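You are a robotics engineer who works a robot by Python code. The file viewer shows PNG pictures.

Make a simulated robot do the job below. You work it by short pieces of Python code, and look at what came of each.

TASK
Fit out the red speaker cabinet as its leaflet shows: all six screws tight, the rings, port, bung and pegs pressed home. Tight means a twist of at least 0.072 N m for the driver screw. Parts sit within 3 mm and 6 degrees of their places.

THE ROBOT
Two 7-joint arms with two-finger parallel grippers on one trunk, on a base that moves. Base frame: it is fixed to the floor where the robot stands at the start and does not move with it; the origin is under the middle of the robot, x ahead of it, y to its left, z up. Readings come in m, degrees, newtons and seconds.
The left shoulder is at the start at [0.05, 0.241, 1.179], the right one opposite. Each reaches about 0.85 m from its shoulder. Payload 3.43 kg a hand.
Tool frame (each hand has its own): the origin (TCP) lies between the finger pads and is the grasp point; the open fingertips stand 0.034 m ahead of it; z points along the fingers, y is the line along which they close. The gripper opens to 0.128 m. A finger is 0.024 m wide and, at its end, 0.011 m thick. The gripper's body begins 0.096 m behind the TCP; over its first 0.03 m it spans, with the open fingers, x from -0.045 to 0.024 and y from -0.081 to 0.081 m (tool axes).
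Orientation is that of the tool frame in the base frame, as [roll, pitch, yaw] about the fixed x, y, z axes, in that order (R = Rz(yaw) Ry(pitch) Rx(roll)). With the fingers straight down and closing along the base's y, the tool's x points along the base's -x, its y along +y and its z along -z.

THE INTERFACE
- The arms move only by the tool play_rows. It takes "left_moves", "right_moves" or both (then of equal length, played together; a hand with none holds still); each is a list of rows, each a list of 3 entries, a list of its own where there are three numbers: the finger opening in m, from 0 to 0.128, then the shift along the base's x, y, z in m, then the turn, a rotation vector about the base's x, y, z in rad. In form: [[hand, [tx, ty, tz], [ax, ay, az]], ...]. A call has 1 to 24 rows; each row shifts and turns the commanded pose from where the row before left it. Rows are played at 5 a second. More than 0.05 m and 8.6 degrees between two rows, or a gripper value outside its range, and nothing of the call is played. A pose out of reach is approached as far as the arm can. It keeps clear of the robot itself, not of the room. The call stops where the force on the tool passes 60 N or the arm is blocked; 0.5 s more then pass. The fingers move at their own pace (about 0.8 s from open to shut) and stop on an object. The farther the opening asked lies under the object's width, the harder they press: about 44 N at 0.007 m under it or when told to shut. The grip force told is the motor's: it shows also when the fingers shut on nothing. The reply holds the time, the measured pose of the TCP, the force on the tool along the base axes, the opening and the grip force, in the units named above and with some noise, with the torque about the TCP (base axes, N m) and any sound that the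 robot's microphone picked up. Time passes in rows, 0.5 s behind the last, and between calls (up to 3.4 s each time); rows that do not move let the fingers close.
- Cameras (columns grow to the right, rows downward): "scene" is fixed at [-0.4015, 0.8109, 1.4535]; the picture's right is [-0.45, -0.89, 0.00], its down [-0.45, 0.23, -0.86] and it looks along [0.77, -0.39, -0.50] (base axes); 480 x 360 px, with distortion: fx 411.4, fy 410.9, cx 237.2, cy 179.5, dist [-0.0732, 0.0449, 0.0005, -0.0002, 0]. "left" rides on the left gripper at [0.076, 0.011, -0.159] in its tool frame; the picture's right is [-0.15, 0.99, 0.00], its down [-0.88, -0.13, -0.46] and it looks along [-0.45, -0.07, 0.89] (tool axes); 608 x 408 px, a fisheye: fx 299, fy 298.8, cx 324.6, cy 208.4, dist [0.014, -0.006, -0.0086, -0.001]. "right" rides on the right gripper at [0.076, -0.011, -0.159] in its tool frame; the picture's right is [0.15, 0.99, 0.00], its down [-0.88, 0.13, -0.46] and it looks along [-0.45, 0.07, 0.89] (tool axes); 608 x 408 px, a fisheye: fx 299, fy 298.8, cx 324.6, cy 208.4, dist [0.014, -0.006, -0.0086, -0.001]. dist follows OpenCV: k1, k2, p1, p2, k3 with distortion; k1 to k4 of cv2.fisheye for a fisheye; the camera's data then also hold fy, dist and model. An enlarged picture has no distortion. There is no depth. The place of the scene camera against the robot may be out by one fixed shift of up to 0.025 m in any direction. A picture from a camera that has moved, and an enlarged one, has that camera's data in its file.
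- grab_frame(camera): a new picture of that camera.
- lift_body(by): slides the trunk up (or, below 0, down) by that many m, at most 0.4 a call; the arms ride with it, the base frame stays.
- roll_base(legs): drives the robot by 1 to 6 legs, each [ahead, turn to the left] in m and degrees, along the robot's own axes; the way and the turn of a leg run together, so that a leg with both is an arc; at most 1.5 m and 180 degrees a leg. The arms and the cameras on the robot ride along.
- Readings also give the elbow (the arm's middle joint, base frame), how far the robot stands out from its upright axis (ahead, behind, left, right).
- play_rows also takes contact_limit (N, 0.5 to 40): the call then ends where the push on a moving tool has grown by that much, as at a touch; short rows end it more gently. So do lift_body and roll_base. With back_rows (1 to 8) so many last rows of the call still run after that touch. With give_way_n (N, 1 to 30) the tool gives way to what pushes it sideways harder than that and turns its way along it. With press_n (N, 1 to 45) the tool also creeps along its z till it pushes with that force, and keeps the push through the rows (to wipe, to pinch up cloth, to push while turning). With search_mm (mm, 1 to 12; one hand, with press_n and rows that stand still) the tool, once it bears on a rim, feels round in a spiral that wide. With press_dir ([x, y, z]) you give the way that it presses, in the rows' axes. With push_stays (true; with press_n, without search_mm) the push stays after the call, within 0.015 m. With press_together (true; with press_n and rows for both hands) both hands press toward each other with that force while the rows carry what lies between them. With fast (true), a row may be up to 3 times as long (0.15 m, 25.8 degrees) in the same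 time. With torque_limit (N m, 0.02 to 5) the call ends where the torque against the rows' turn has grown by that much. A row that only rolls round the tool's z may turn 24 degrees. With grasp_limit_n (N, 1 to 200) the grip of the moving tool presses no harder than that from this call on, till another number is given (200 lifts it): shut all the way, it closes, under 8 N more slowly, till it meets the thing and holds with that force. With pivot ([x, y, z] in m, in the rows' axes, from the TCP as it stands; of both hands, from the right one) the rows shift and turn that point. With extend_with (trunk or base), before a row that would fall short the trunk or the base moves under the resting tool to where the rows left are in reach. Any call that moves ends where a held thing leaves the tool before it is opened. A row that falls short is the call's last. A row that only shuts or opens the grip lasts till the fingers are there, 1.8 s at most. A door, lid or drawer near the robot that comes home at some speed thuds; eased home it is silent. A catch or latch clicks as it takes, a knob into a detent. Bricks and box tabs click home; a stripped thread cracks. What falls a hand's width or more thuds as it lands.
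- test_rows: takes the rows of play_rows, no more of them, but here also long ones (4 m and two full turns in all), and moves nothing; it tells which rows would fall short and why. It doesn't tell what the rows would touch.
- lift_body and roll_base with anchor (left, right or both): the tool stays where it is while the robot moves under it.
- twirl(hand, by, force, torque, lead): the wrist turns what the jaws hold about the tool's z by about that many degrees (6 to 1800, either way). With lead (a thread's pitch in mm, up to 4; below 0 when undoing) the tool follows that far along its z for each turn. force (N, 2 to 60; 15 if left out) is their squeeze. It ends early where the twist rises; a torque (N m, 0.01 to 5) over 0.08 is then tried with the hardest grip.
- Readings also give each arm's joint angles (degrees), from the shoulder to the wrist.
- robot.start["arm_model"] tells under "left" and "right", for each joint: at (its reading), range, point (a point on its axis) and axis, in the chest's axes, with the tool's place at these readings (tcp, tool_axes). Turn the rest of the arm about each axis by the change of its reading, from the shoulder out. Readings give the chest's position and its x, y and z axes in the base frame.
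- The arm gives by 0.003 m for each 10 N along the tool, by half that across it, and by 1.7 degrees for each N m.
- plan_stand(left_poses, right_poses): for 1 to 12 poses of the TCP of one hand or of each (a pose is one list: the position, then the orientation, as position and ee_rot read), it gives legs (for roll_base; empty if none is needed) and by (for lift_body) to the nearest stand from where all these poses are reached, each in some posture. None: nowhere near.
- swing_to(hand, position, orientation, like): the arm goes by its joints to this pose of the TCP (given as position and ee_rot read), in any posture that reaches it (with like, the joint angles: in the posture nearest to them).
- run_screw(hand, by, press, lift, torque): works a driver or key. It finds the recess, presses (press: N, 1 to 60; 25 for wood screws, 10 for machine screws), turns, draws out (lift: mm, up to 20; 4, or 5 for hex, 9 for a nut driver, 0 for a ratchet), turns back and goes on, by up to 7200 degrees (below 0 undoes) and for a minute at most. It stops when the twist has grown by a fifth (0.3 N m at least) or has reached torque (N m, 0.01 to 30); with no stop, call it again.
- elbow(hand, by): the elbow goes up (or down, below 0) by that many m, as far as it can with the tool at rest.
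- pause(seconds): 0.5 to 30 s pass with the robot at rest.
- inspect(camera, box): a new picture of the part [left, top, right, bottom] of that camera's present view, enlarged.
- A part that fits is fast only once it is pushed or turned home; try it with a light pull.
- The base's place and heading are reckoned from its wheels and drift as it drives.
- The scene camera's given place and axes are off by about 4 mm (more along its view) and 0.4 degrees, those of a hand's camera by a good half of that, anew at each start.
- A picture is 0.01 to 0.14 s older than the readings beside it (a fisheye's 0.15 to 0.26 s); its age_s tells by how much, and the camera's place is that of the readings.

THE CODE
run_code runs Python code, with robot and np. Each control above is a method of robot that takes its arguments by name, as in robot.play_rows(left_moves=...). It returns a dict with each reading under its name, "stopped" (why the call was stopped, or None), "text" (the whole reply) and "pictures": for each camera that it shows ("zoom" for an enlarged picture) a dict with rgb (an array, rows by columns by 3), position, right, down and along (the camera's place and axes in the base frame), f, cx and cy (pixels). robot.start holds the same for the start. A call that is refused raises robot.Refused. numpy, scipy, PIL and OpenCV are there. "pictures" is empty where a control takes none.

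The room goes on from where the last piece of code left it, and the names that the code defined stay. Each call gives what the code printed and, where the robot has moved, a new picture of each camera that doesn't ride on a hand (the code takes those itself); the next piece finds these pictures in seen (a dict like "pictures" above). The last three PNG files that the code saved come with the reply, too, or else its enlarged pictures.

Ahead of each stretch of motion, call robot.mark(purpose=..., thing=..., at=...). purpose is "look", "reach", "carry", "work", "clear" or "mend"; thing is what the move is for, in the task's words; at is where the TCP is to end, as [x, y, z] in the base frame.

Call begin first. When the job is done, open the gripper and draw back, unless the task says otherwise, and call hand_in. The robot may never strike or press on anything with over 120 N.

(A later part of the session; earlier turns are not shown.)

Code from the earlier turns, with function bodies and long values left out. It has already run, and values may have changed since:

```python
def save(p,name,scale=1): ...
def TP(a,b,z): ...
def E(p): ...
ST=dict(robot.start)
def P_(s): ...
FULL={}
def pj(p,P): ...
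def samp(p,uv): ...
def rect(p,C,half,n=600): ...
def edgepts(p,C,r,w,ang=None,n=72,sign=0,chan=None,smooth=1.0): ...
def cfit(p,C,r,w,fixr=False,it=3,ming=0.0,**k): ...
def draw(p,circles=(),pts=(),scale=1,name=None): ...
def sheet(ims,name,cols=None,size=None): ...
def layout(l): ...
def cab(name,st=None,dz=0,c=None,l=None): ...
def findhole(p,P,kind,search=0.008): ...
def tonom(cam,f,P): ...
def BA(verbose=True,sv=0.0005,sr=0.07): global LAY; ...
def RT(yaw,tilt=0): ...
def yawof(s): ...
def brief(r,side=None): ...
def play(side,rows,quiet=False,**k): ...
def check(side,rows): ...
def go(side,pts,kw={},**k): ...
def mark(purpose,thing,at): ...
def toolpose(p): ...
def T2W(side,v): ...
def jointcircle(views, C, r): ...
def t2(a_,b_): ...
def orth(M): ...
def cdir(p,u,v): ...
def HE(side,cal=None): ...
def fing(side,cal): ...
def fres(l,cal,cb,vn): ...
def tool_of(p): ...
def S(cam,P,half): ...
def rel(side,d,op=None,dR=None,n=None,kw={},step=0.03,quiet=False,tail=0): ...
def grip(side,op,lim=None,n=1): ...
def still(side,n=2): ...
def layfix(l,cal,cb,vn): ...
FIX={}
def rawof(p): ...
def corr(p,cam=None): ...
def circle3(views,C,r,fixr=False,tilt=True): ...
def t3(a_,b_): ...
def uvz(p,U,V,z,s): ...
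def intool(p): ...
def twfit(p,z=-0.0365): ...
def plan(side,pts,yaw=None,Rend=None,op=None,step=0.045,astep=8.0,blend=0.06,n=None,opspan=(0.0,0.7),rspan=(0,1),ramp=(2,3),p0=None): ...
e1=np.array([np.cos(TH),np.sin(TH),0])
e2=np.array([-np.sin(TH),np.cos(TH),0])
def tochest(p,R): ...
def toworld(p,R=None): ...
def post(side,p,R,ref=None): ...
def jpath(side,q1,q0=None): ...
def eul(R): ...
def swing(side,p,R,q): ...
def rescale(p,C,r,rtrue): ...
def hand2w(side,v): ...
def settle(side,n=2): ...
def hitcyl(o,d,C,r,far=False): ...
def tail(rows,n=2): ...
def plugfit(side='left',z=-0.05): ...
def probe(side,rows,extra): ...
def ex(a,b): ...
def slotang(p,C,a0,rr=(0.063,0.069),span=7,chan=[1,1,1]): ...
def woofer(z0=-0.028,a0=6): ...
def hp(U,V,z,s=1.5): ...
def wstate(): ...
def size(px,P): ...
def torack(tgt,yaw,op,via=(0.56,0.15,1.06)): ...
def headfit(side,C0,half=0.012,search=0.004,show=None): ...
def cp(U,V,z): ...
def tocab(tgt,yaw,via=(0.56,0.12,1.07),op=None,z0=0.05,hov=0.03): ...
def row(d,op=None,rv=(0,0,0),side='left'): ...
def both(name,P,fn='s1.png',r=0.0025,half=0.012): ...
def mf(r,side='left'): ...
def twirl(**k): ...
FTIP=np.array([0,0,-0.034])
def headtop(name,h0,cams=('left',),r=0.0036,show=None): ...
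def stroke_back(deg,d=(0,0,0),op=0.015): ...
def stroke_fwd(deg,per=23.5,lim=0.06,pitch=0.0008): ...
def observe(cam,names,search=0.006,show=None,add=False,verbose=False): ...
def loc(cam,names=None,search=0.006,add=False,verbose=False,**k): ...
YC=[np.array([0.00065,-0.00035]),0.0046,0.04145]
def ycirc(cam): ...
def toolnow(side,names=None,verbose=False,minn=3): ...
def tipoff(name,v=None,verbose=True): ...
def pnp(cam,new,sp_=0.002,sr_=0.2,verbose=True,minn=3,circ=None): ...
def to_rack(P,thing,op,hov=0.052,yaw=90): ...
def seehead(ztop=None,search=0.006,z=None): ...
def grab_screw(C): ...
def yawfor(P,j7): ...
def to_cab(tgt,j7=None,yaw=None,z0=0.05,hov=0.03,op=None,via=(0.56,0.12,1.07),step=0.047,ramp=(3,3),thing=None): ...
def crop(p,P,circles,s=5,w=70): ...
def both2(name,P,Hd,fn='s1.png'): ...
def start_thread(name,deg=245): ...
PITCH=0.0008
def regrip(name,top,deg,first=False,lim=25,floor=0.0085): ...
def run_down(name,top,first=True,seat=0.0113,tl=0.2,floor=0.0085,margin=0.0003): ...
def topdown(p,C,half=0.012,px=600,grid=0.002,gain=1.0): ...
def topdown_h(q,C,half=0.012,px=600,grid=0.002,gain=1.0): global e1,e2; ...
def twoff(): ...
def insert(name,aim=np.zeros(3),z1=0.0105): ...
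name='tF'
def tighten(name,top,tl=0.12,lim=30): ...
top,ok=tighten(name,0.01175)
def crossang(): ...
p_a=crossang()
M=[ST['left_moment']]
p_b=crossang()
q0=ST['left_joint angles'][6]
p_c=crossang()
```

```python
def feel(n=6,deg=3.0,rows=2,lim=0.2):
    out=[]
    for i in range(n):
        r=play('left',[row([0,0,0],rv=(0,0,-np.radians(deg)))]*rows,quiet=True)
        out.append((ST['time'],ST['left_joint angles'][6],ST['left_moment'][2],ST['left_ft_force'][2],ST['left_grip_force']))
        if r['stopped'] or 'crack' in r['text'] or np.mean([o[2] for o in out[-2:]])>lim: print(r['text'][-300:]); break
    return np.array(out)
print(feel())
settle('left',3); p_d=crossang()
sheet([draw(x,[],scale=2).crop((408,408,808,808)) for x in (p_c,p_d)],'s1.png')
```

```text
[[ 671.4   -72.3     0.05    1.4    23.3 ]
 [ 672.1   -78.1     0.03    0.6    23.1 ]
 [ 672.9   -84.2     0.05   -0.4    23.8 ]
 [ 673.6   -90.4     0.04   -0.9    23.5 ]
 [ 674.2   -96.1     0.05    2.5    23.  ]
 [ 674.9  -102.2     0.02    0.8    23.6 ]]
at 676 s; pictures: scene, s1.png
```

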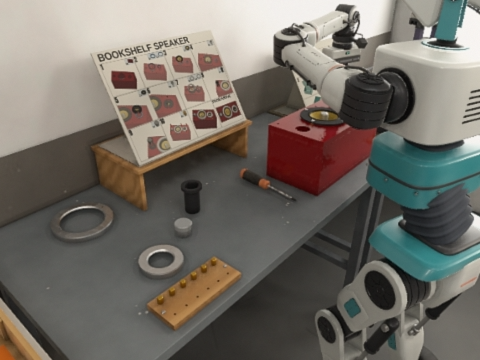

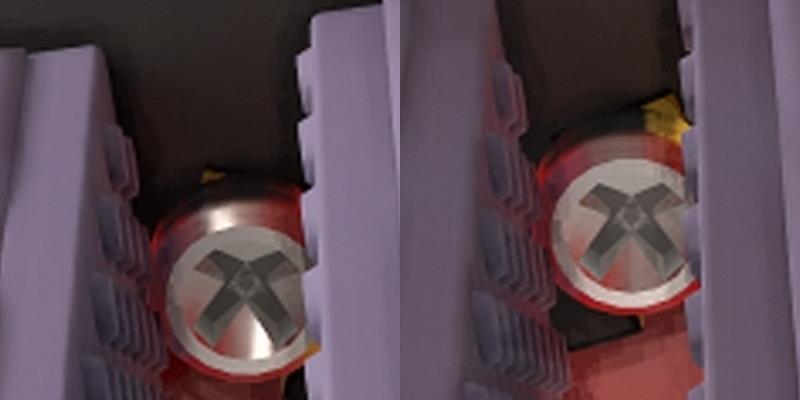

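```python
q0=ST['left_joint angles'][6]
r=play('left',tail([row([0,0,0],rv=(0,0,-np.radians(3)))]*14,1),torque_limit=0.12)
print('turned',q0-ST['left_joint angles'][6])
settle('left',2); p_e=crossang()
sheet([draw(x,[],scale=2).crop((408,408,808,808)) for x in (p_d,p_e)],'s1.png')
```

```text
t 680.2 | left E [ 0.5405 -0.2984  1.0314] yaw -56.3 rot [-179.9    0.4] F [2.6, -1.1, 2.1] M [-0.04, -0.08, 0.06] open 0.0076 grip 23.4 q [  97   -2  -82   70  -86   99 -144] | left joints allow a turn about the tool's z of: [20.0, -320.0]
turned 41.60000000000001
at 681 s; pictures: scene, s1.png
```

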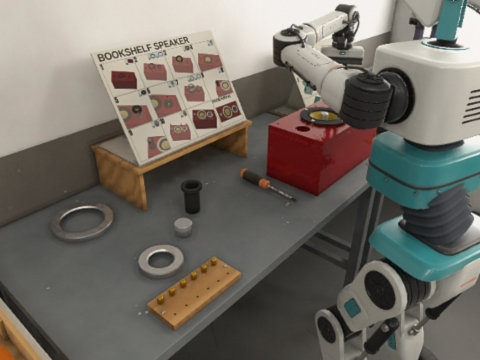

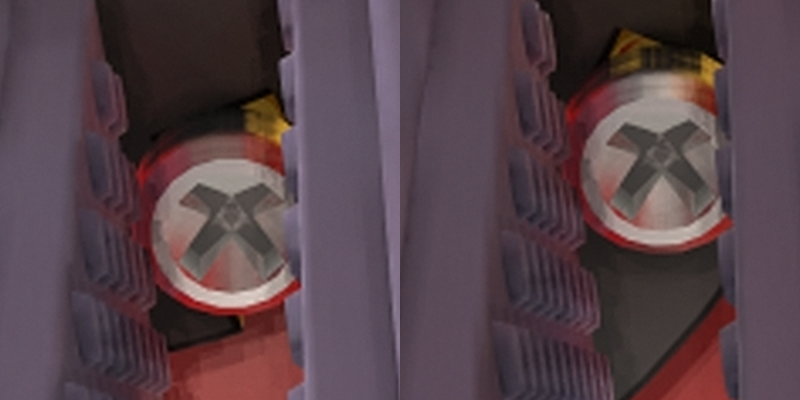

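```python
print([k for k in ST.keys()])
deg=121-ST['left_joint angles'][6]; n=int(np.ceil(deg/23.5))
play('left',tail([row([0,0,0],op=0.015)]+[row([0,0,0.0003/n],op=0.015,rv=(0,0,np.radians(deg/n))) for i in range(n)],3))
o=tipoff(name,v=FTIP); print(headtop(name,0.0112,cams=('left','right'),show='s2.png'))
loc('right'); p=S('right',cab(name,dz=0.009),0.012)
sheet([crop(p,cab(name,dz=0.009),[],4,80),crop(p,cab(name,dz=0.009),[(cab(name,dz=0.0112),0.0036),(cab(name,dz=0.0072),0.00425)],4,80)],'s1.png')
```

```text
['stopped', 'text', 'time', 'left_position', 'left_ee_rot', 'left_ft_force', 'left_moment', 'left_opening', 'left_grip_force', 'left_joint angles', 'left_elbow', 'right_position', 'right_ee_rot', 'right_ft_force', 'right_moment', 'right_opening', 'right_grip_force', 'right_joint angles', 'right_elbow', 'trunk travel left (down, up)', 'robot x, y, heading', 'stands out', 'chest position', 'chest axes', 'pictures', 'arm_model', "right joints allow a turn about the tool's z of", 'stopped in row 5 (right hand)', 'left_mean force', 'right_mean force', 'stopped in row 8 (right hand)', "left joints allow a turn about the tool's z of", 'stopped in row 5 (left hand)', 'stopped in row 8 (left hand)', 'stopped in row 6 (left hand)', 'fingers rolled', 'strokes', 'stopped in row 3 (left hand)', 'stopped in row 12 (left hand)', 'stopped in row 9 (left hand)', 'stopped in row 6 (right hand)', 'stopped in row 10 (left hand)']
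t 684.5 | left E [ 0.542  -0.2965  1.0326] yaw -151.5 rot [-179.7    0.2] F [-0.6, 0.0, -0.3] M [-0.01, 0.0, 0.0] open 0.0146 grip 0.1 q [102  -2 -89  69 -79  95 120] | left_mean force: [0.05, -0.22, 0.22] | right_mean force: [-0.13, 0.23, -0.43] | left joints allow a turn about the tool's z of: [290.0, -50.0]
left ['p1N', 'p1F', 'p2N', 'p2F', 'p3F'] circ False dt [ 0.6  1.4 -0.3] dr [-0.   -0.02  0.17] res 0.4
   off [0.38 1.85 9.04] tilt [0.04 0.37] z by reading 9.7
[0.0111 0.0112]
at 685 s; pictures: scene, s2.png, s1.png
```

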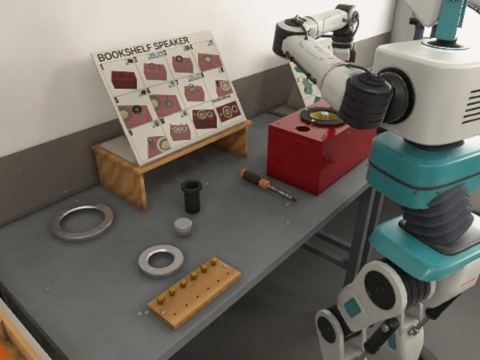

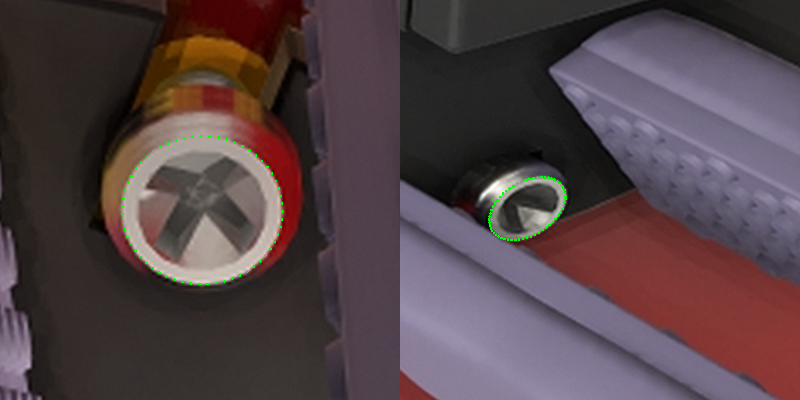

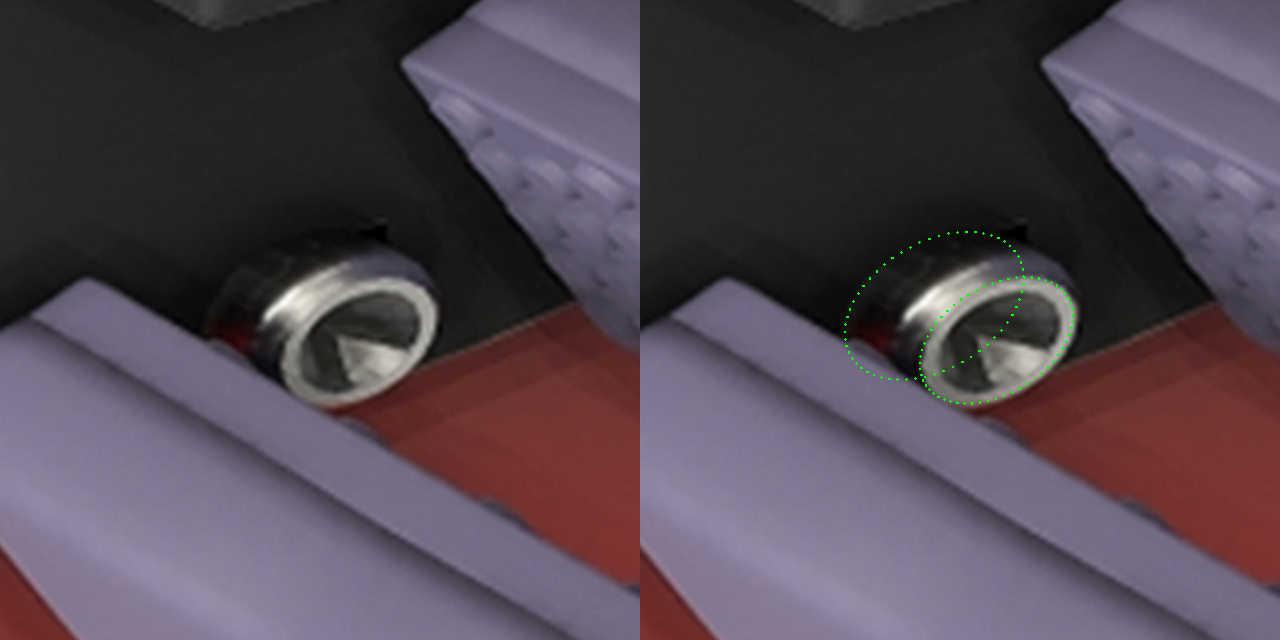

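```python
o=tipoff(name,v=FTIP,verbose=False)
play('left',[row([-o[0]*0.75,-o[1]*0.75,(0.0084-o[2])*0.7],op=0.015),row([0,0,0],op=0.001)],grasp_limit_n=30)
p_a=crossang()
def feel(n=12,deg=5.0,rows=2,lim=0.11):
    out=[]
    for i in range(n):
        if ST['left_joint angles'][6]-deg*rows<-140: break
        r=play('left',[row([0,0,-PITCH*deg/360],rv=(0,0,-np.radians(deg)))]*rows,quiet=True)
        out.append((ST['time'],ST['left_joint angles'][6],*ST['left_moment'],ST['left_ft_force'][2],ST['left_grip_force']))
        if r['stopped'] or 'crack' in r['text']: print(r['text'][-300:]); break
        if len(out)>=3 and np.mean([o[4] for o in out[-3:]])>lim: break
    return np.array(out)
print(feel())
M=[]
for i in range(2):
    settle('left',1); M.append(ST['left_moment'])
print(M)
p_b=crossang()
sheet([draw(x,[],scale=2).crop((408,408,808,808)) for x in (p_a,p_b)],'s1.png')
o=tipoff(name,v=FTIP); print(headtop(name,0.011,cams=('left',)))
```

```text
t 685.6 | left E [ 0.5403 -0.2975  1.0329] yaw -151.5 rot [-179.7    0.2] F [-0.6, 0.2, -0.1] M [0.01, -0.01, -0.01] open 0.0076 grip 23.3 q [102  -2 -89  68 -79  95 120] | left joints allow a turn about the tool's z of: [290.0, -50.0]
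[[686.3  109.8    0.01   0.     0.05   2.6   35.1 ]
 [687.1   99.8    0.03   0.01   0.05   2.5   34.9 ]
 [687.8   89.9    0.04   0.06   0.08   2.4   34.7 ]
 [688.5   79.6    0.07  -0.05   0.07   3.4   35.2 ]
 [689.2   69.8    0.09   0.01   0.1    3.8   34.8 ]
 [689.9   60.2    0.09   0.02   0.06   2.6   35.5 ]
 [690.6   49.9    0.06  -0.01   0.1    2.6   35.3 ]
 [691.7   39.8    0.04   0.01  -0.01   3.6   26.7 ]
 [692.5   30.1    0.05  -0.04   0.08   2.4   25.9 ]
 [693.2   20.2   -0.01   0.    -0.01   2.9   25.2 ]
 [693.9   10.2    0.    -0.01   0.09   3.9   26.3 ]
 [694.7    0.3    0.02  -0.04   0.09   2.7   25.8 ]]
[[0.01, -0.02, 0.05], [0.02, -0.06, 0.04]]
left ['p2N', 'p3N', 'p3F'] circ False dt [ 0.3  1.1 -0.9] dr [-0.   -0.06  0.14] res 0.4
   off [-0.12 -1.87  9.22] tilt [ 0.21 -0.4 ] z by reading 8.8
[0.0096]
at 695 s; pictures: scene, s1.png
```

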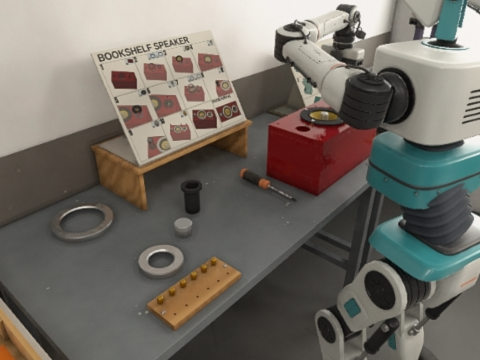

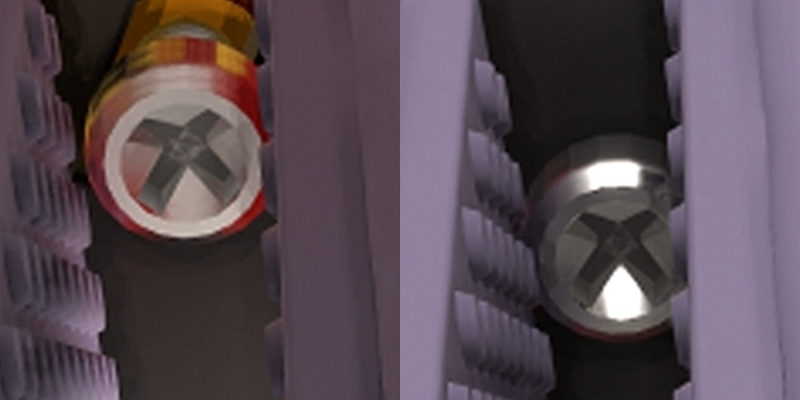

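```python
def headview(name,h=0.011):
    """the head from the left camera, squared up in the cabinet's frame: the cross shows the screw's true angle"""
    toolnow('left'); A=cab(name,dz=h); return topdown(S('left',A,0.012),A,half=0.006,px=300,grid=1,gain=1.3)
def inhand():
    p=crossang(); return draw(p,[],scale=2).crop((433,433,783,783))
play('left',tail([row([0,0,0],op=0.014)],1),quiet=True)
o=tipoff(name,v=FTIP); ims=[headview(name)]
play('left',[row([-o[0]*0.85,-o[1]*0.85,(0.0083-o[2])*0.7],op=0.014),row([0,0,0],op=0.001)],grasp_limit_n=200)
for k in range(3):
    print(feel(n=3)); settle('left',1)
    try: ims.append(headview(name))
    except RuntimeError as e: print(e)
    print(np.round(E(tipoff(name,v=FTIP,verbose=False))*1000,1))
sheet(ims,'s1.png')
```

```text
left ['p2N', 'p3N', 'p3F'] circ False dt [ 0.3  1.  -0.9] dr [ 0.01 -0.05  0.12] res 0.0
   off [-0.3  -1.82  9.13] tilt [ 0.18 -0.37] z by reading 8.8
t 696.9 | left E [ 0.5419 -0.2989  1.0316] yaw 88.1 rot [-179.8   -0.1] F [2.2, -0.6, 5.0] M [-0.08, -0.03, 0.04] open 0.0074 grip 43.9 q [ 99  -2 -85  69 -84  97   0] | left joints allow a turn about the tool's z of: [170.0, -170.0]
[[697.7   -9.1    0.    -0.04   0.07   5.2   44.  ]
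 [698.5  -19.3    0.02   0.01   0.03   5.6   44.  ]
 [699.2  -29.3   -0.03   0.07   0.12   4.1   43.7 ]]
[-0.5 -0.7  9.2]
[[700.3  -39.     0.06   0.01   0.15   3.3   44.4 ]
 [701.   -49.4   -0.01  -0.05   0.12   4.8   44.4 ]
 [701.6  -58.9   -0.03  -0.03   0.13   5.4   44.1 ]]
[-0.5 -0.3  9.1]
[[702.7  -69.1    0.     0.     0.06   4.9   43.3 ]
 [703.4  -79.5   -0.05   0.07   0.08   2.5   43.5 ]
 [704.1  -89.4    0.03   0.03   0.16   3.9   44.  ]]
[-1.   0.1  9.1]
at 704 s; pictures: scene, s1.png
```

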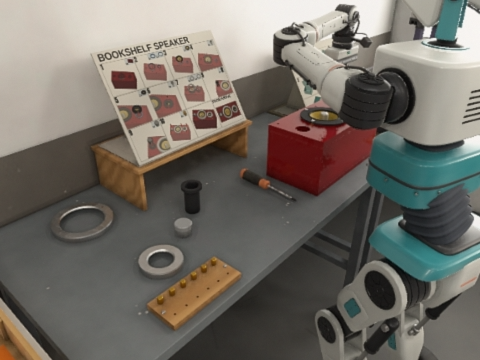

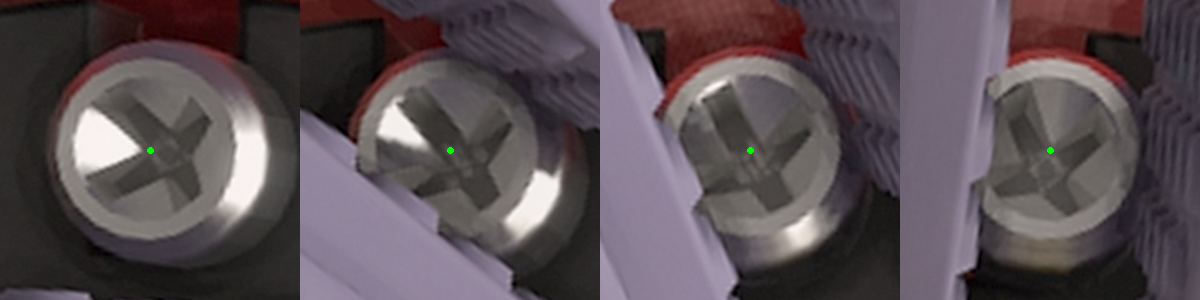

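```python
def hop(name,top,rise=0.027,j7=121,op=0.015,above=0.004,thing='driver screw'):
    """open, rise, cross to another screw and stop with the fingertips just over its head"""
    off=P_('left')-tool_of(corr(FULL['left'],'left'))[0] if 'left' in FIX and 'left' in FULL else np.zeros(3)
    tgt=cab(name,dz=top+above+0.034)+off*0.7; p0=P_('left'); mark('reach',thing,cab(name,dz=top+0.031))
    q=post('left',tgt,RT(yawof('left'))); dy=j7-ST['left_joint angles'][6]-(q[6]-post('left',p0,RT(yawof('left')))[6])
    rows=plan('left',[p0+[0,0,rise+0.006],np.r_[tgt[:2],p0[2]+rise+0.006],tgt],yaw=(dy,),op=op,blend=0.02,ramp=(2,2),step=0.02,astep=23,rspan=(0.1,0.95))
    return [row([0,0,0],op=op)]+rows
o=tipoff(name,v=FTIP,verbose=False)
rows=hop('tN',0.0148)
print(len(rows),[round(np.degrees(r_[2][2]),1) for r_ in rows],[round(np.linalg.norm(r_[1])*1000) for r_ in rows])
print(robot.test_rows(left_moves=rows)['text'])
```

```text
15 [np.float64(0.0), np.float64(0.0), np.float64(0.0), np.float64(12.6), np.float64(16.6), np.float64(19.2), np.float64(21.1), np.float64(22.2), np.float64(22.4), np.float64(21.8), np.float64(20.5), np.float64(18.3), np.float64(15.3), np.float64(7.2), np.float64(0.0)] [0, 4, 7, 9, 9, 9, 9, 9, 9, 9, 9, 9, 9, 7, 4]
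every row is in reach
at 704 s; pictures: scene, 2593_zoom.png, 2594_zoom.png, 2595_zoom.png
```

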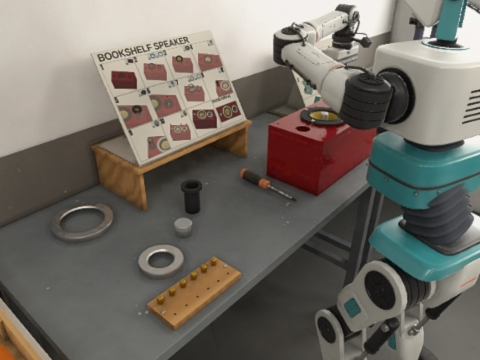

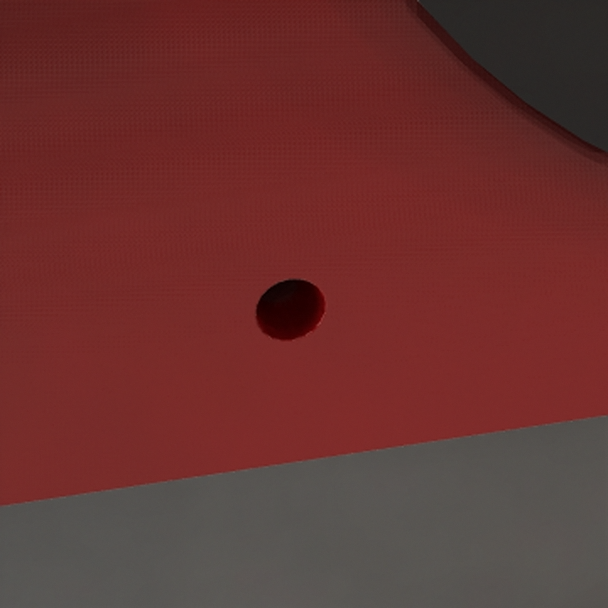

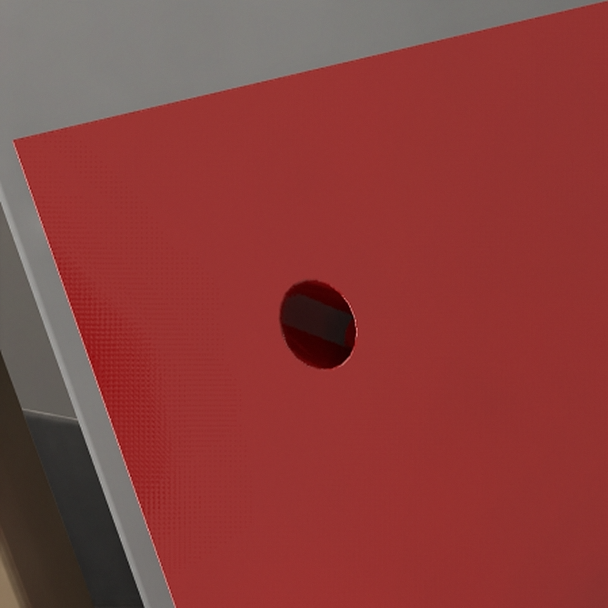

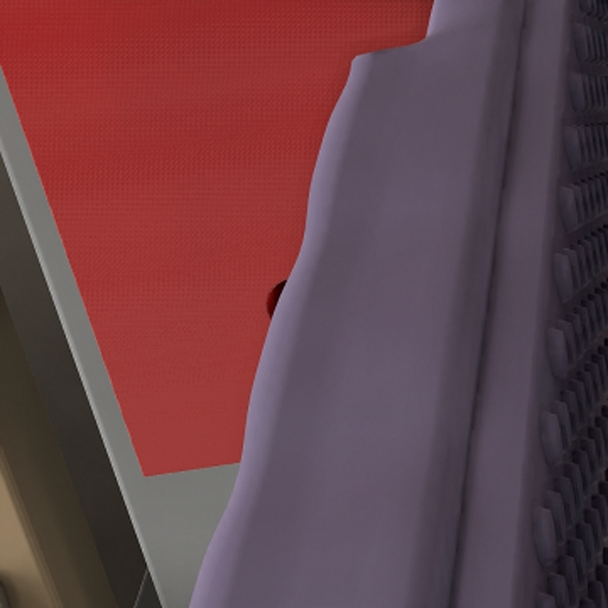

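```python
r=play('left',tail(rows,3)); name='tN'
o=tipoff(name,v=FTIP); print(headtop('tN',0.0148),headtop('tF',0.011,cams=('left','right'),show='s1.png'))
print(headtop('wR',0.0114,cams=('left',)),headtop('wF',0.0114,cams=('left',)),headtop('wN',0.0114,cams=('left',)))
```

```text
Traceback (most recent call last):
  File "code159", line 2, in <module>
    r=play('left',tail(rows,3)); name='tN'
  File "code22", line 41, in play
    r=upd(robot.play_rows(**{side+'_moves':rows[i:i+24]},**k)); OPEN[side]=rows[i:i+24][-1][0]; FULL.clear()
          ~~~~~~~~~~~~~~~^^^^^^^^^^^^^^^^^^^^^^^^^^^^^^^^^^^^
Refused: row 4 steps farther than a row can; nothing moved
at 704 s; pictures: scene
```

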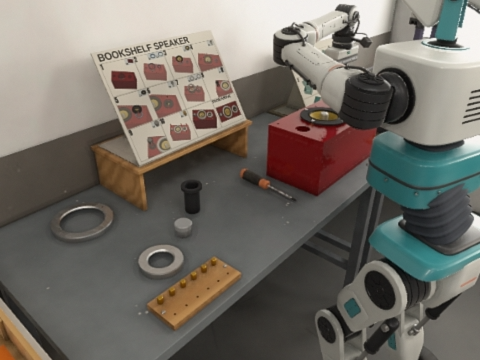

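```python
play('left',rows[:1],quiet=True)
r=play('left',tail(rows[1:],3),fast=True); name='tN'
o=tipoff(name,v=FTIP); print(headtop('tN',0.0148),headtop('tF',0.011,cams=('left','right'),show='s1.png'))
print(headtop('wR',0.0114,cams=('left',)),headtop('wF',0.0114,cams=('left',)),headtop('wN',0.0114,cams=('left',)))
```

```text
t 709.0 | left E [ 0.4683 -0.2965  1.0393] yaw -164.7 rot [-179.9    0. ] F [-0.6, 0.3, -0.6] M [0.0, -0.01, 0.03] open 0.0154 grip 0.1 q [106  -3 -91  81 -74  91 119] | left_mean force: [-0.34, 0.13, 0.14] | right_mean force: [0.22, 0.06, -0.08] | left joints allow a turn about the tool's z of: [290.0, -70.0]
left ['p1F', 'p2N', 'p2F', 'p3F'] circ True dt [ 0.7  1.6 -1.6] dr [0.02 0.03 0.13] res 2.2
   off [ 1.66  1.62 16.88] tilt [0.09 0.08] z by reading 16.4
[0.015] [0.0235 0.0111]
[0.0117] [0.0117] [0.0117]
at 709 s; pictures: scene, s1.png
```

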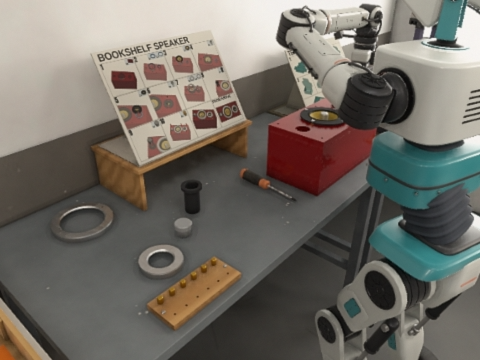

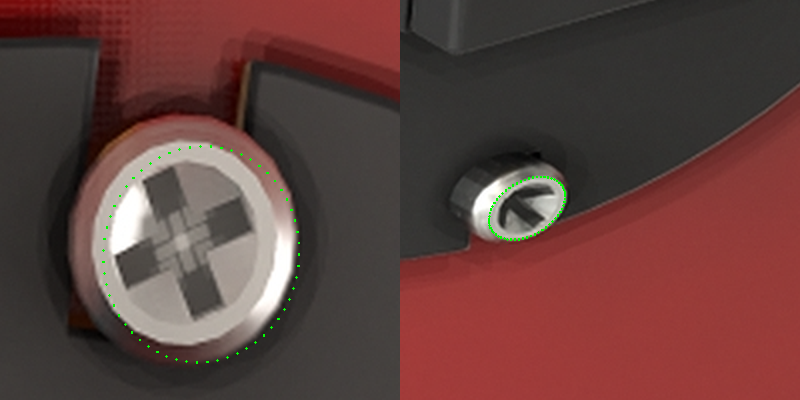

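```python
print(YC)
for cam in ('left','right'):
    print(loc(cam,verbose=False))
    C=cab(tuple(YC[0]),dz=YC[1]); p=S(cam,C,0.05); az_=np.degrees(np.arctan2(*(C-p['position'])[1::-1]))
    for dz in (-0.0005,0,0.0005):
        Cy,ry,res,fr,Q=cfit(p,C+[0,0,dz],YC[2],0.004,chan=[1,0.8,-1],sign=-1,ang=az_+np.arange(-120,120,4.),ming=3); print(cam,dz,np.round(E(Cy-cab('W'))*1000,2),round(ry*1000,2),res,fr)
print(np.round(E(C-cab('W'))*1000,2))
```

```text
[array([ 0.0006, -0.0003]), 0.0046, 0.04145]
['p1F', 'p2N', 'p2F', 'p3F']
left -0.0005 [ 0.98 -0.49  4.1 ] 41.51 0.020635789611887778 1.0
left 0 [ 1.08 -0.79  4.6 ] 41.41 0.020467971141139435 1.0
left 0.0005 [ 1.18 -1.1   5.1 ] 41.31 0.020359281450652023 1.0
['p2N', 'p2F', 'p3N', 'p3F']
right -0.0005 [1.46 3.64 4.1 ] 40.81 5.551115123125783e-14 1.0
right 0 [232.71 -12.6    4.6 ] 272.87 4.538064368730943e-08 1.0
right 0.0005 [69.03 -4.13  5.1 ] 109.2 4.6900461292409545e-06 1.0
[ 0.65 -0.35  4.6 ]
at 709 s; pictures: 2633_zoom.png, 2634_zoom.png, 2635_zoom.png
```

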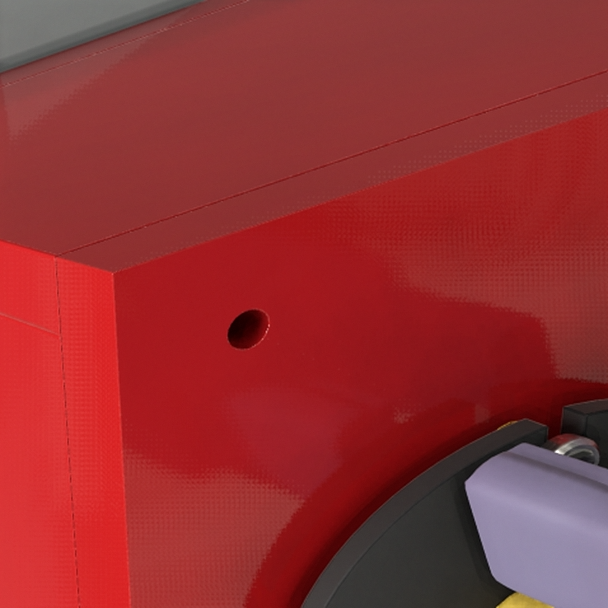

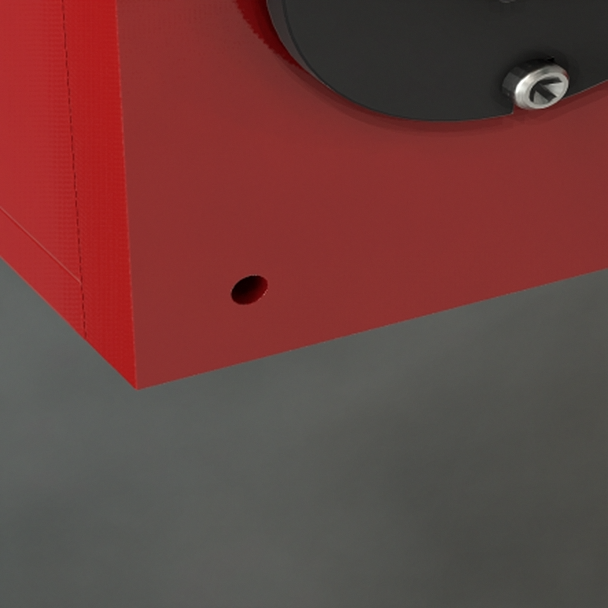

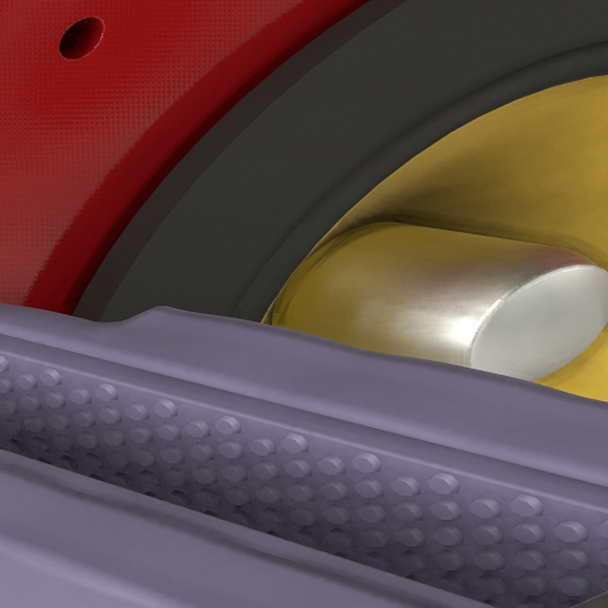

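```python
YC[0]=np.array([0.00103,-0.0007])
o=tipoff(name,v=FTIP); top=0.0149
mark('work','driver screw',cab(name,dz=0.0455))
play('left',tail([row([-o[0],-o[1],-0.001]),row([0,0,0.0115-o[2]+0.001])],3),quiet=True)
o=tipoff(name,v=FTIP); d=np.array([-o[0]*0.7,-o[1]*0.7,(0.0115-o[2])*0.7]); assert np.abs(d).max()<0.002
play('left',([row(d)] if np.abs(d).max()>0.0005 else [])+[row([0,0,0],op=0.001)],grasp_limit_n=25); assert 0.0068<ST['left_opening']<0.009
def stroke(deg,per=23.5,tl=0.25):
    q0=ST['left_joint angles'][6]; n=int(np.ceil(deg/per))
    r=play('left',tail([row([0,0,-PITCH*deg/360/n],rv=(0,0,-np.radians(deg/n))) for i in range(n)],2),torque_limit=tl,quiet=True)
    if r['stopped']: deg=q0-ST['left_joint angles'][6]
    print('turned %.0f'%deg,'F',ST['left_ft_force'],'M',ST['left_moment'],r['stopped'] or ''); return deg/360*PITCH
top-=stroke(ST['left_joint angles'][6]+126)
for k in range(5):
    top=regrip(name,top,121-ST['left_joint angles'][6]); top-=stroke(ST['left_joint angles'][6]+126)
print(top)
```

```text
left ['p1F', 'p2N', 'p2F', 'p3F'] circ True dt [ 0.6  1.6 -1.6] dr [ 0.02 -0.    0.12] res 0.5
   off [ 1.65  1.62 16.78] tilt [0.08 0.05] z by reading 16.4
left ['p1F', 'p2N', 'p2F', 'p3F'] circ True dt [ 1.4  1.2 -0.6] dr [-0.04 -0.07  0.03] res 0.5
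   off [ 0.12 -0.   12.21] tilt [0.09 0.11] z by reading 10.8
t 711.3 | left E [ 0.4666 -0.2968  1.0338] yaw -164.7 rot [-179.9    0. ] F [0.3, 0.2, 0.3] M [-0.02, 0.02, 0.03] open 0.0078 grip 33.7 q [106  -3 -91  81 -74  91 119] | left_mean force: [0.05, 0.01, -0.05] | right_mean force: [-0.19, 0.13, 0.14] | left joints allow a turn about the tool's z of: [290.0, -70.0]
turned 245 F [1.4, 2.3, 0.8] M [0.05, 0.0, 0.03] 
  off [-0.2 -0.8 11.6] head 14.3 est 14.4 grip 0.0078 turned 246 F [1.9, -2.2, 2.4] M [-0.07, -0.04, -0.01] 
  off [ 0.6  1.1 11. ] head 13.8 est 13.8 grip 0.0081 turned 246 F [2.1, 3.2, 4.9] M [0.12, 0.0, 0.05] 
  off [ 2.   0.7 10.5] head 13.3 est 13.2 grip 0.0080 turned 246 F [1.9, 4.5, 6.0] M [0.15, -0.12, 0.01] 
  off [0.9 0.4 9.9] head 12.8 est 12.7 grip 0.0077 turned 245 F [3.0, 5.1, 10.6] M [0.12, -0.06, 0.05] 
  off [0.5 0.2 9.4] head 12.2 est 12.2 grip 0.0082 turned 245 F [1.4, 4.0, 8.6] M [0.14, -0.07, 0.06] 
0.011635552449935317
at 752 s; pictures: scene, 2740_zoom.png, 2741_zoom.png, 2742_zoom.png
```

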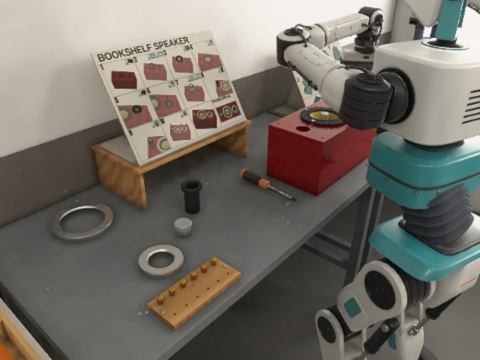

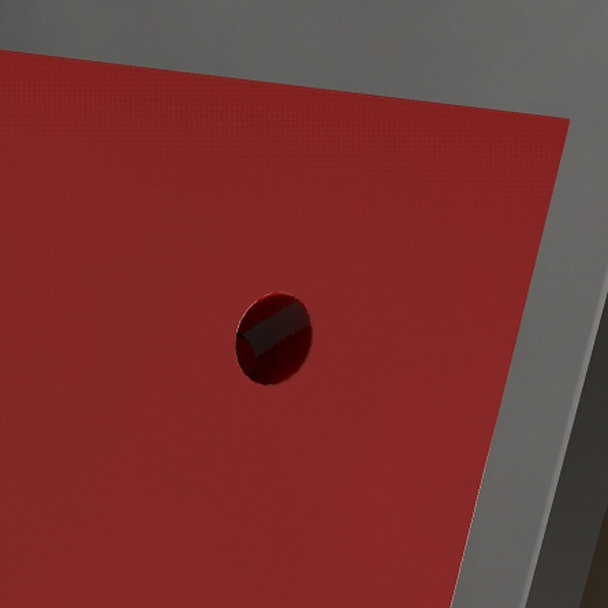

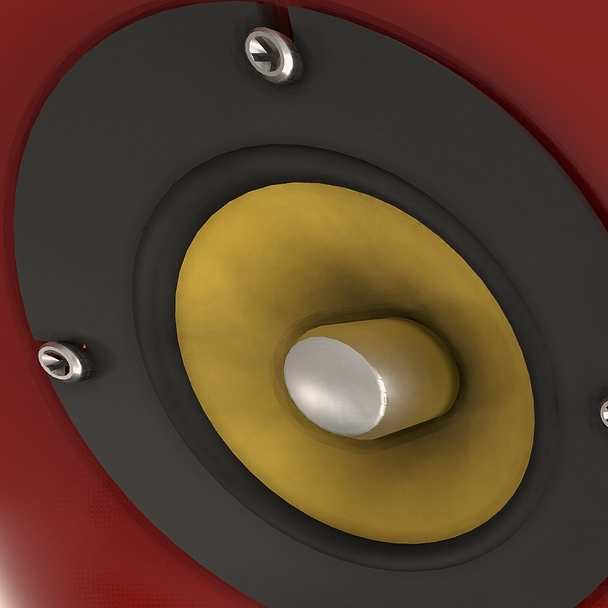

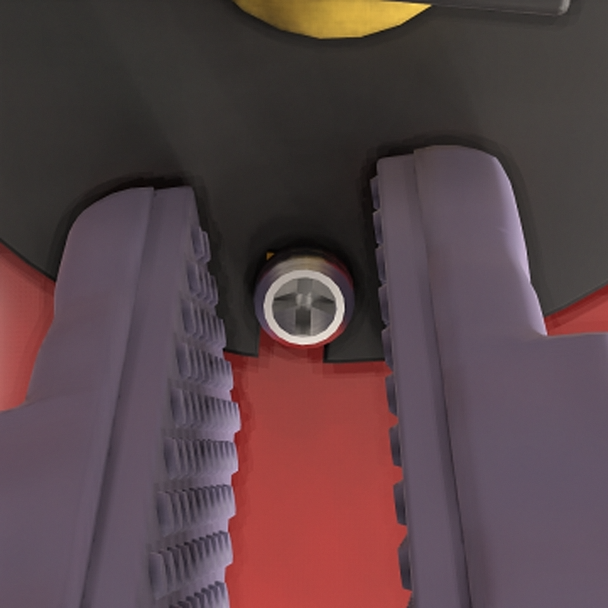

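```python
top=regrip(name,top,121-ST['left_joint angles'][6],lim=200,floor=0.0084); print(ST['left_ft_force'])
top-=stroke(150,per=15)
ims=[headview(name)]
for k in range(3):
    print(feel(n=3,lim=0.16)); settle('left',1)
    try: ims.append(headview(name)); print(np.round(E(tipoff(name,v=FTIP,verbose=False))*1000,1))
    except RuntimeError as e: print(e)
sheet(ims,'s1.png')
```

```text
off [ 0.2 -1.   9. ] head 11.8 est 11.6 grip 0.0073 [1.7, 2.5, 9.0]
turned 150 F [3.3, 3.2, 8.3] M [0.1, -0.06, 0.03] 
[[761.2  -39.2    0.14  -0.05   0.07   8.1   43.6 ]
 [761.9  -49.3    0.15  -0.02   0.01   8.    44.2 ]
 [762.7  -59.     0.12  -0.07   0.08   8.5   43.5 ]]
[-1.4 -0.3  8.9]
[[763.7  -69.3    0.05  -0.03   0.13   8.7   44.3 ]
 [764.4  -79.1    0.07  -0.06   0.12   5.9   44.5 ]
 [765.1  -88.9    0.02  -0.04   0.11   7.4   43.9 ]]
[-1.7  0.5  8.8]
[[ 766.1   -98.8     0.05    0.02    0.13    8.4    44.1 ]
 [ 766.9  -108.9     0.02   -0.05    0.18    7.     43.6 ]
 [ 767.7  -118.6     0.22    0.03    0.08    8.6    43.8 ]]
[-1.4  1.5  8.8]
at 769 s; pictures: scene, s1.png
```

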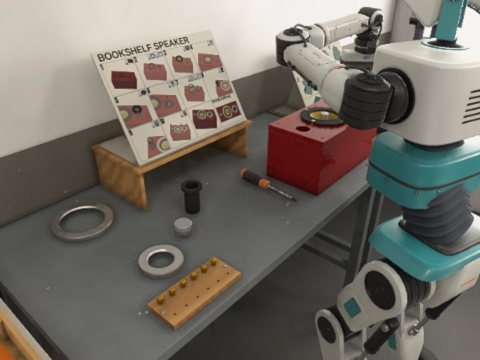

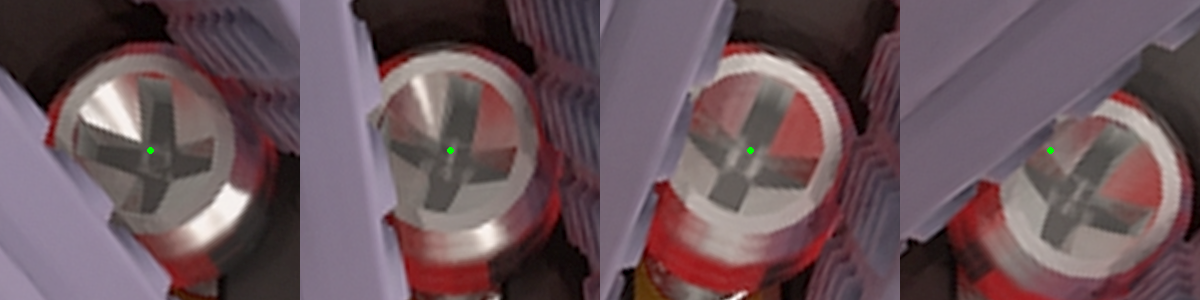

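```python
print('closed',ST['left_ft_force'])
r=play('left',tail([row([0,0,0],op=0.015)],4))
o=tipoff(name,v=FTIP)
loc('right'); p=S('right',cab(name,dz=0.009),0.02); draw(p,[(cab(name,dz=0.0111),0.0036)],scale=1.5,name='s1.png')
```

```text
closed [0.6, 2.6, 4.9]
t 771.4 | left E [ 0.4656 -0.2961  1.0317] yaw -45.5 rot [179.9   0.4] F [0.5, 0.4, -0.4] M [-0.01, 0.01, 0.02] open 0.0144 grip 0.1 q [  97   -3  -81   82  -85   99 -119] | left_mean force: [0.03, -0.07, 0.25] | right_mean force: [0.06, 0.06, 0.1] | left joints allow a turn about the tool's z of: [50.0, -310.0]
left ['p2F', 'p3N'] circ True dt [1.4 1.3 0.3] dr [0.19 0.1  0.09] res 0.4
   off [-1.3   1.64  8.84] tilt [-0.01 -0.31] z by reading 8.8
at 771 s; pictures: scene, s1.png
```

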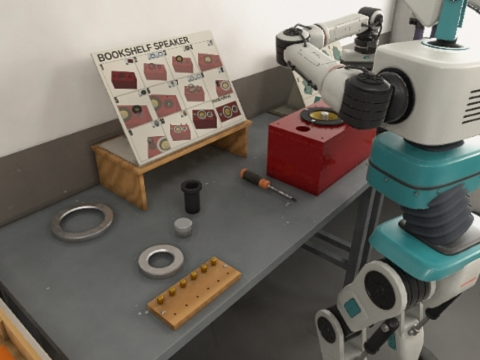

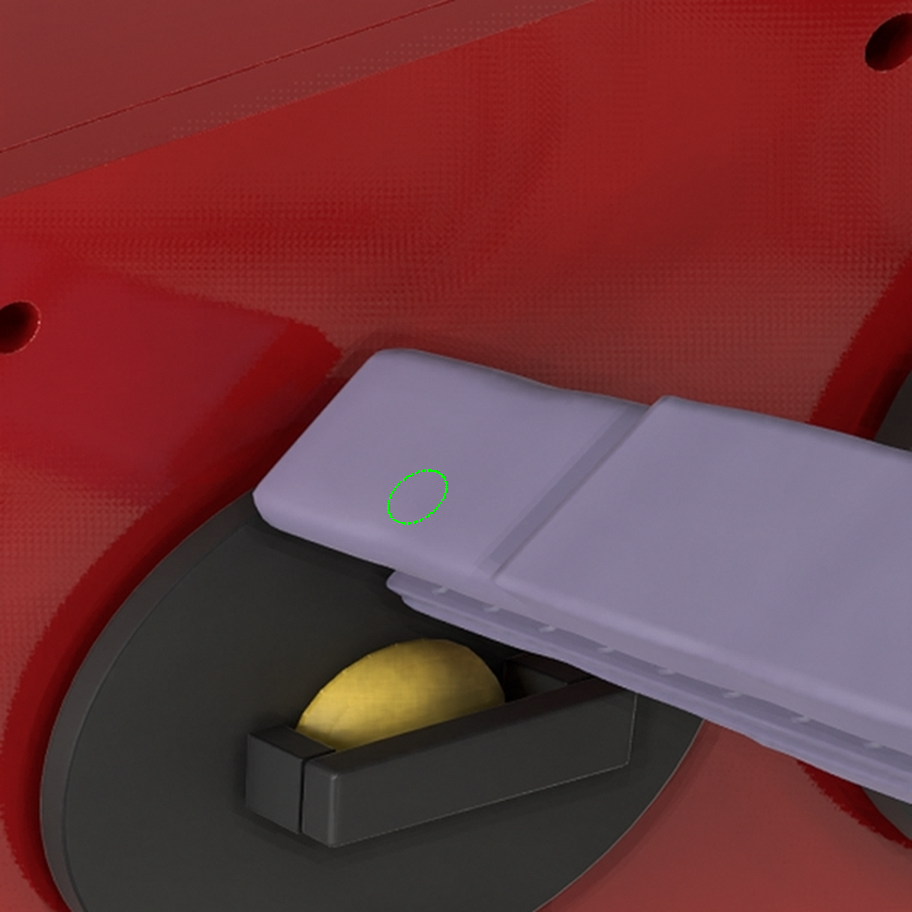

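```python
o=tipoff(name,v=FTIP); print('tN',headtop('tN',0.0112,show='s1.png'))
print('tF',headtop('tF',0.0111,cams=('right',)))
```

```text
left ['p2F', 'p3N'] circ True dt [1.4 1.2 0.3] dr [0.19 0.1  0.09] res 0.4
   off [-1.3   1.64  8.84] tilt [-0.01 -0.31] z by reading 8.8
tN [0.0116]
tF [0.0115]
at 771 s; pictures: s1.png
```

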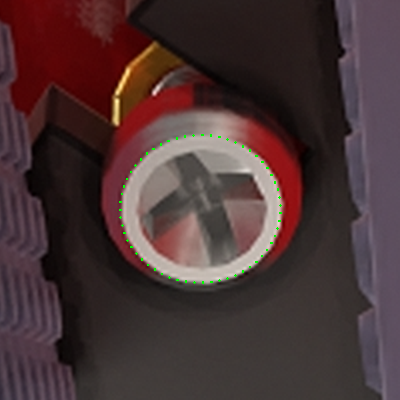

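```python
rows=hop('wF',0.0114,j7=10,above=0.004,rise=0.025)[1:]
def hop2(name,top,j7,rise=0.03,above=0.0045,op=0.015):
    tgt=cab(name,dz=top+above+0.034)+(P_('left')-toolnow('left')[0])*0.7; p0=P_('left'); mark('reach','driver screw',cab(name,dz=top+0.031))
    dy=j7-ST['left_joint angles'][6]-(post('left',tgt,RT(yawof('left')))[6]-post('left',p0,RT(yawof('left')))[6])
    rows=plan('left',[p0+[0,0,rise],np.r_[tgt[:2],p0[2]+rise],tgt],yaw=(dy,),op=op,blend=0.02,ramp=(2,2),step=0.025,astep=8.4,rspan=(0.05,1))
    assert check('left',rows); return play('left',tail(rows,3))
r=hop2('wF',0.0114,j7=-40); name='wF'
o=tipoff(name,v=FTIP); print('wF',headtop('wF',0.0114))
print('tN,tF',headtop('tN',0.0113,cams=('right',)),headtop('tF',0.0113,cams=('right',)),headtop('wR',0.0113,cams=('right',)))
draw(S('right',cab('T',dz=0.005),0.06),[(cab('T',dz=0.0073),0.044)],name='s1.png')
```

```text
t 775.3 | left E [ 0.5694 -0.1642  1.0348] yaw 46.1 rot [-179.8   -0.7] F [0.0, 0.5, -0.3] M [-0.01, -0.01, -0.01] open 0.0144 grip 0.0 q [102  24 -88  95 -78  95 -42] | left_mean force: [0.36, 0.57, -0.08] | right_mean force: [-0.22, -0.07, 0.11] | left joints allow a turn about the tool's z of: [130.0, -240.0]
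left ['p1N', 'p2F', 'p3F'] circ True dt [1.3 1.8 0.2] dr [0.06 0.02 0.13] res 0.6
   off [-0.31 -1.94 12.29] tilt [-0.47  0.15] z by reading 11.9
wF [0.0116]
tN,tF [0.0117] [0.0114] [0.0115]
at 775 s; pictures: scene, s1.png
```

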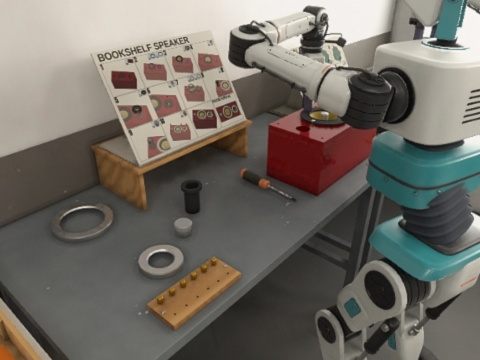

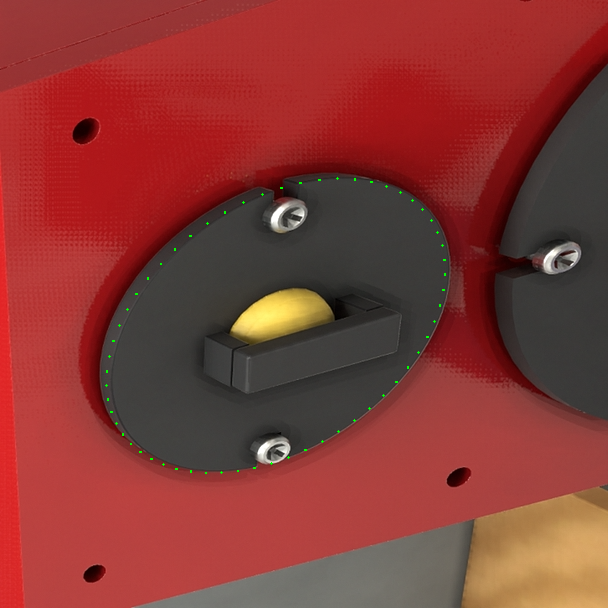

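```python
def recheck(name,o,nsteps=2):
    mark('work','driver screw',cab(name,dz=0.0425))
    ims=[headview(name,0.0114)]
    play('left',tail([row([-o[0],-o[1],0.0087-o[2]])],2),quiet=True); o=tipoff(name,v=FTIP)
    d=np.array([-o[0]*0.7,-o[1]*0.7,(0.0085-o[2])*0.7]); assert np.abs(d).max()<0.002
    play('left',([row(d)] if np.abs(d).max()>0.0005 else [])+[row([0,0,0],op=0.001)],grasp_limit_n=200,quiet=True); assert 0.0068<ST['left_opening']<0.009
    for k in range(nsteps):
        print(feel(n=3,lim=0.2)); settle('left',1)
        try: ims.append(headview(name,0.0114))
        except RuntimeError as e: print(e)
    sheet(ims,'s1.png'); return ims
ims=recheck(name,o)
```

```text
left ['p1N', 'p2F', 'p3F'] circ True dt [-0.3 -0.4  1.1] dr [-0.03 -0.05  0.1 ] res 0.9
   off [-0.22 -0.47  9.56] tilt [-0.48  0.11] z by reading 8.1
[[777.7  -51.1   -0.02  -0.05   0.16  -0.7   43.9 ]
 [778.4  -61.3   -0.02  -0.08   0.13   2.6   44.  ]
 [779.1  -71.4    0.    -0.03   0.07   2.2   43.8 ]]
[[ 780.1   -81.1     0.06    0.      0.09    2.3    44.1 ]
 [ 780.9   -91.      0.      0.      0.07    3.5    43.7 ]
 [ 781.6  -101.1    -0.07   -0.04    0.19    3.3    43.9 ]]
at 782 s; pictures: scene, s1.png
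```

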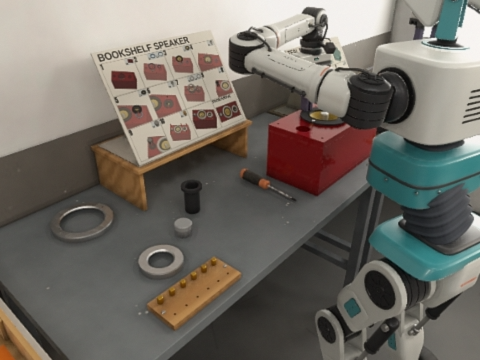

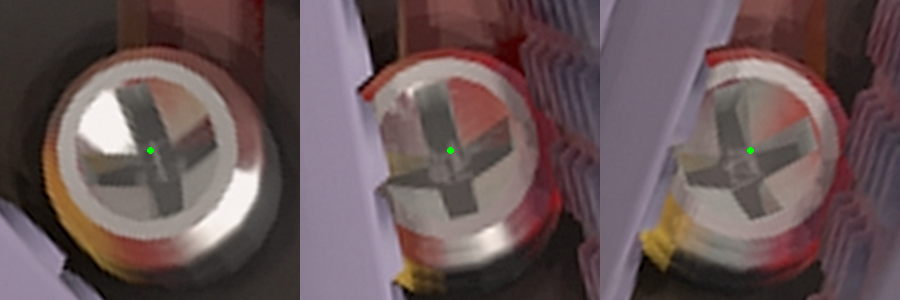

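```python
print(ST['trunk travel left (down, up)'])
LR=TP(0.785,0.507,0.836)
def dirv(a): return np.cos(np.radians(a))*e1+np.sin(np.radians(a))*e2
p0=P_('left')
for yw in (90,100,110,120):
    g=LR+0.0675*dirv(yw+90)+[0,0,0.027]
    dy=yw-yawof('left')
    rows=plan('left',[p0+[0,0,0.045],TP(0.56,0.13,1.08),TP(0.6,0.44,1.01),g+[0,0,0.06],g],yaw=(dy,),op=0.04,blend=0.08,step=0.049)
    print(yw,np.round(E(g),3),len(rows),check('left',rows),np.round(post('left',g,RT(yw))))
r=robot.inspect(camera='scene',box=[30,30,270,260]); save(r['pictures']['zoom'],'s1.png')
```

```text
[-0.349, 0.052]
90 [0.718 0.507 0.863] 20 True [  78.   74.  -95.   32.  -77.   78. -113.]
100 [0.719 0.495 0.863] 20 True [ 80.  76. -97.  37. -77.  78. -99.]
110 [0.722 0.484 0.863] 20 True [ 79.  76. -95.  40. -80.  78. -87.]
120 [0.727 0.473 0.863] 20 True [ 78.  76. -92.  42. -81.  78. -75.]
at 782 s; pictures: scene, s1.png
```

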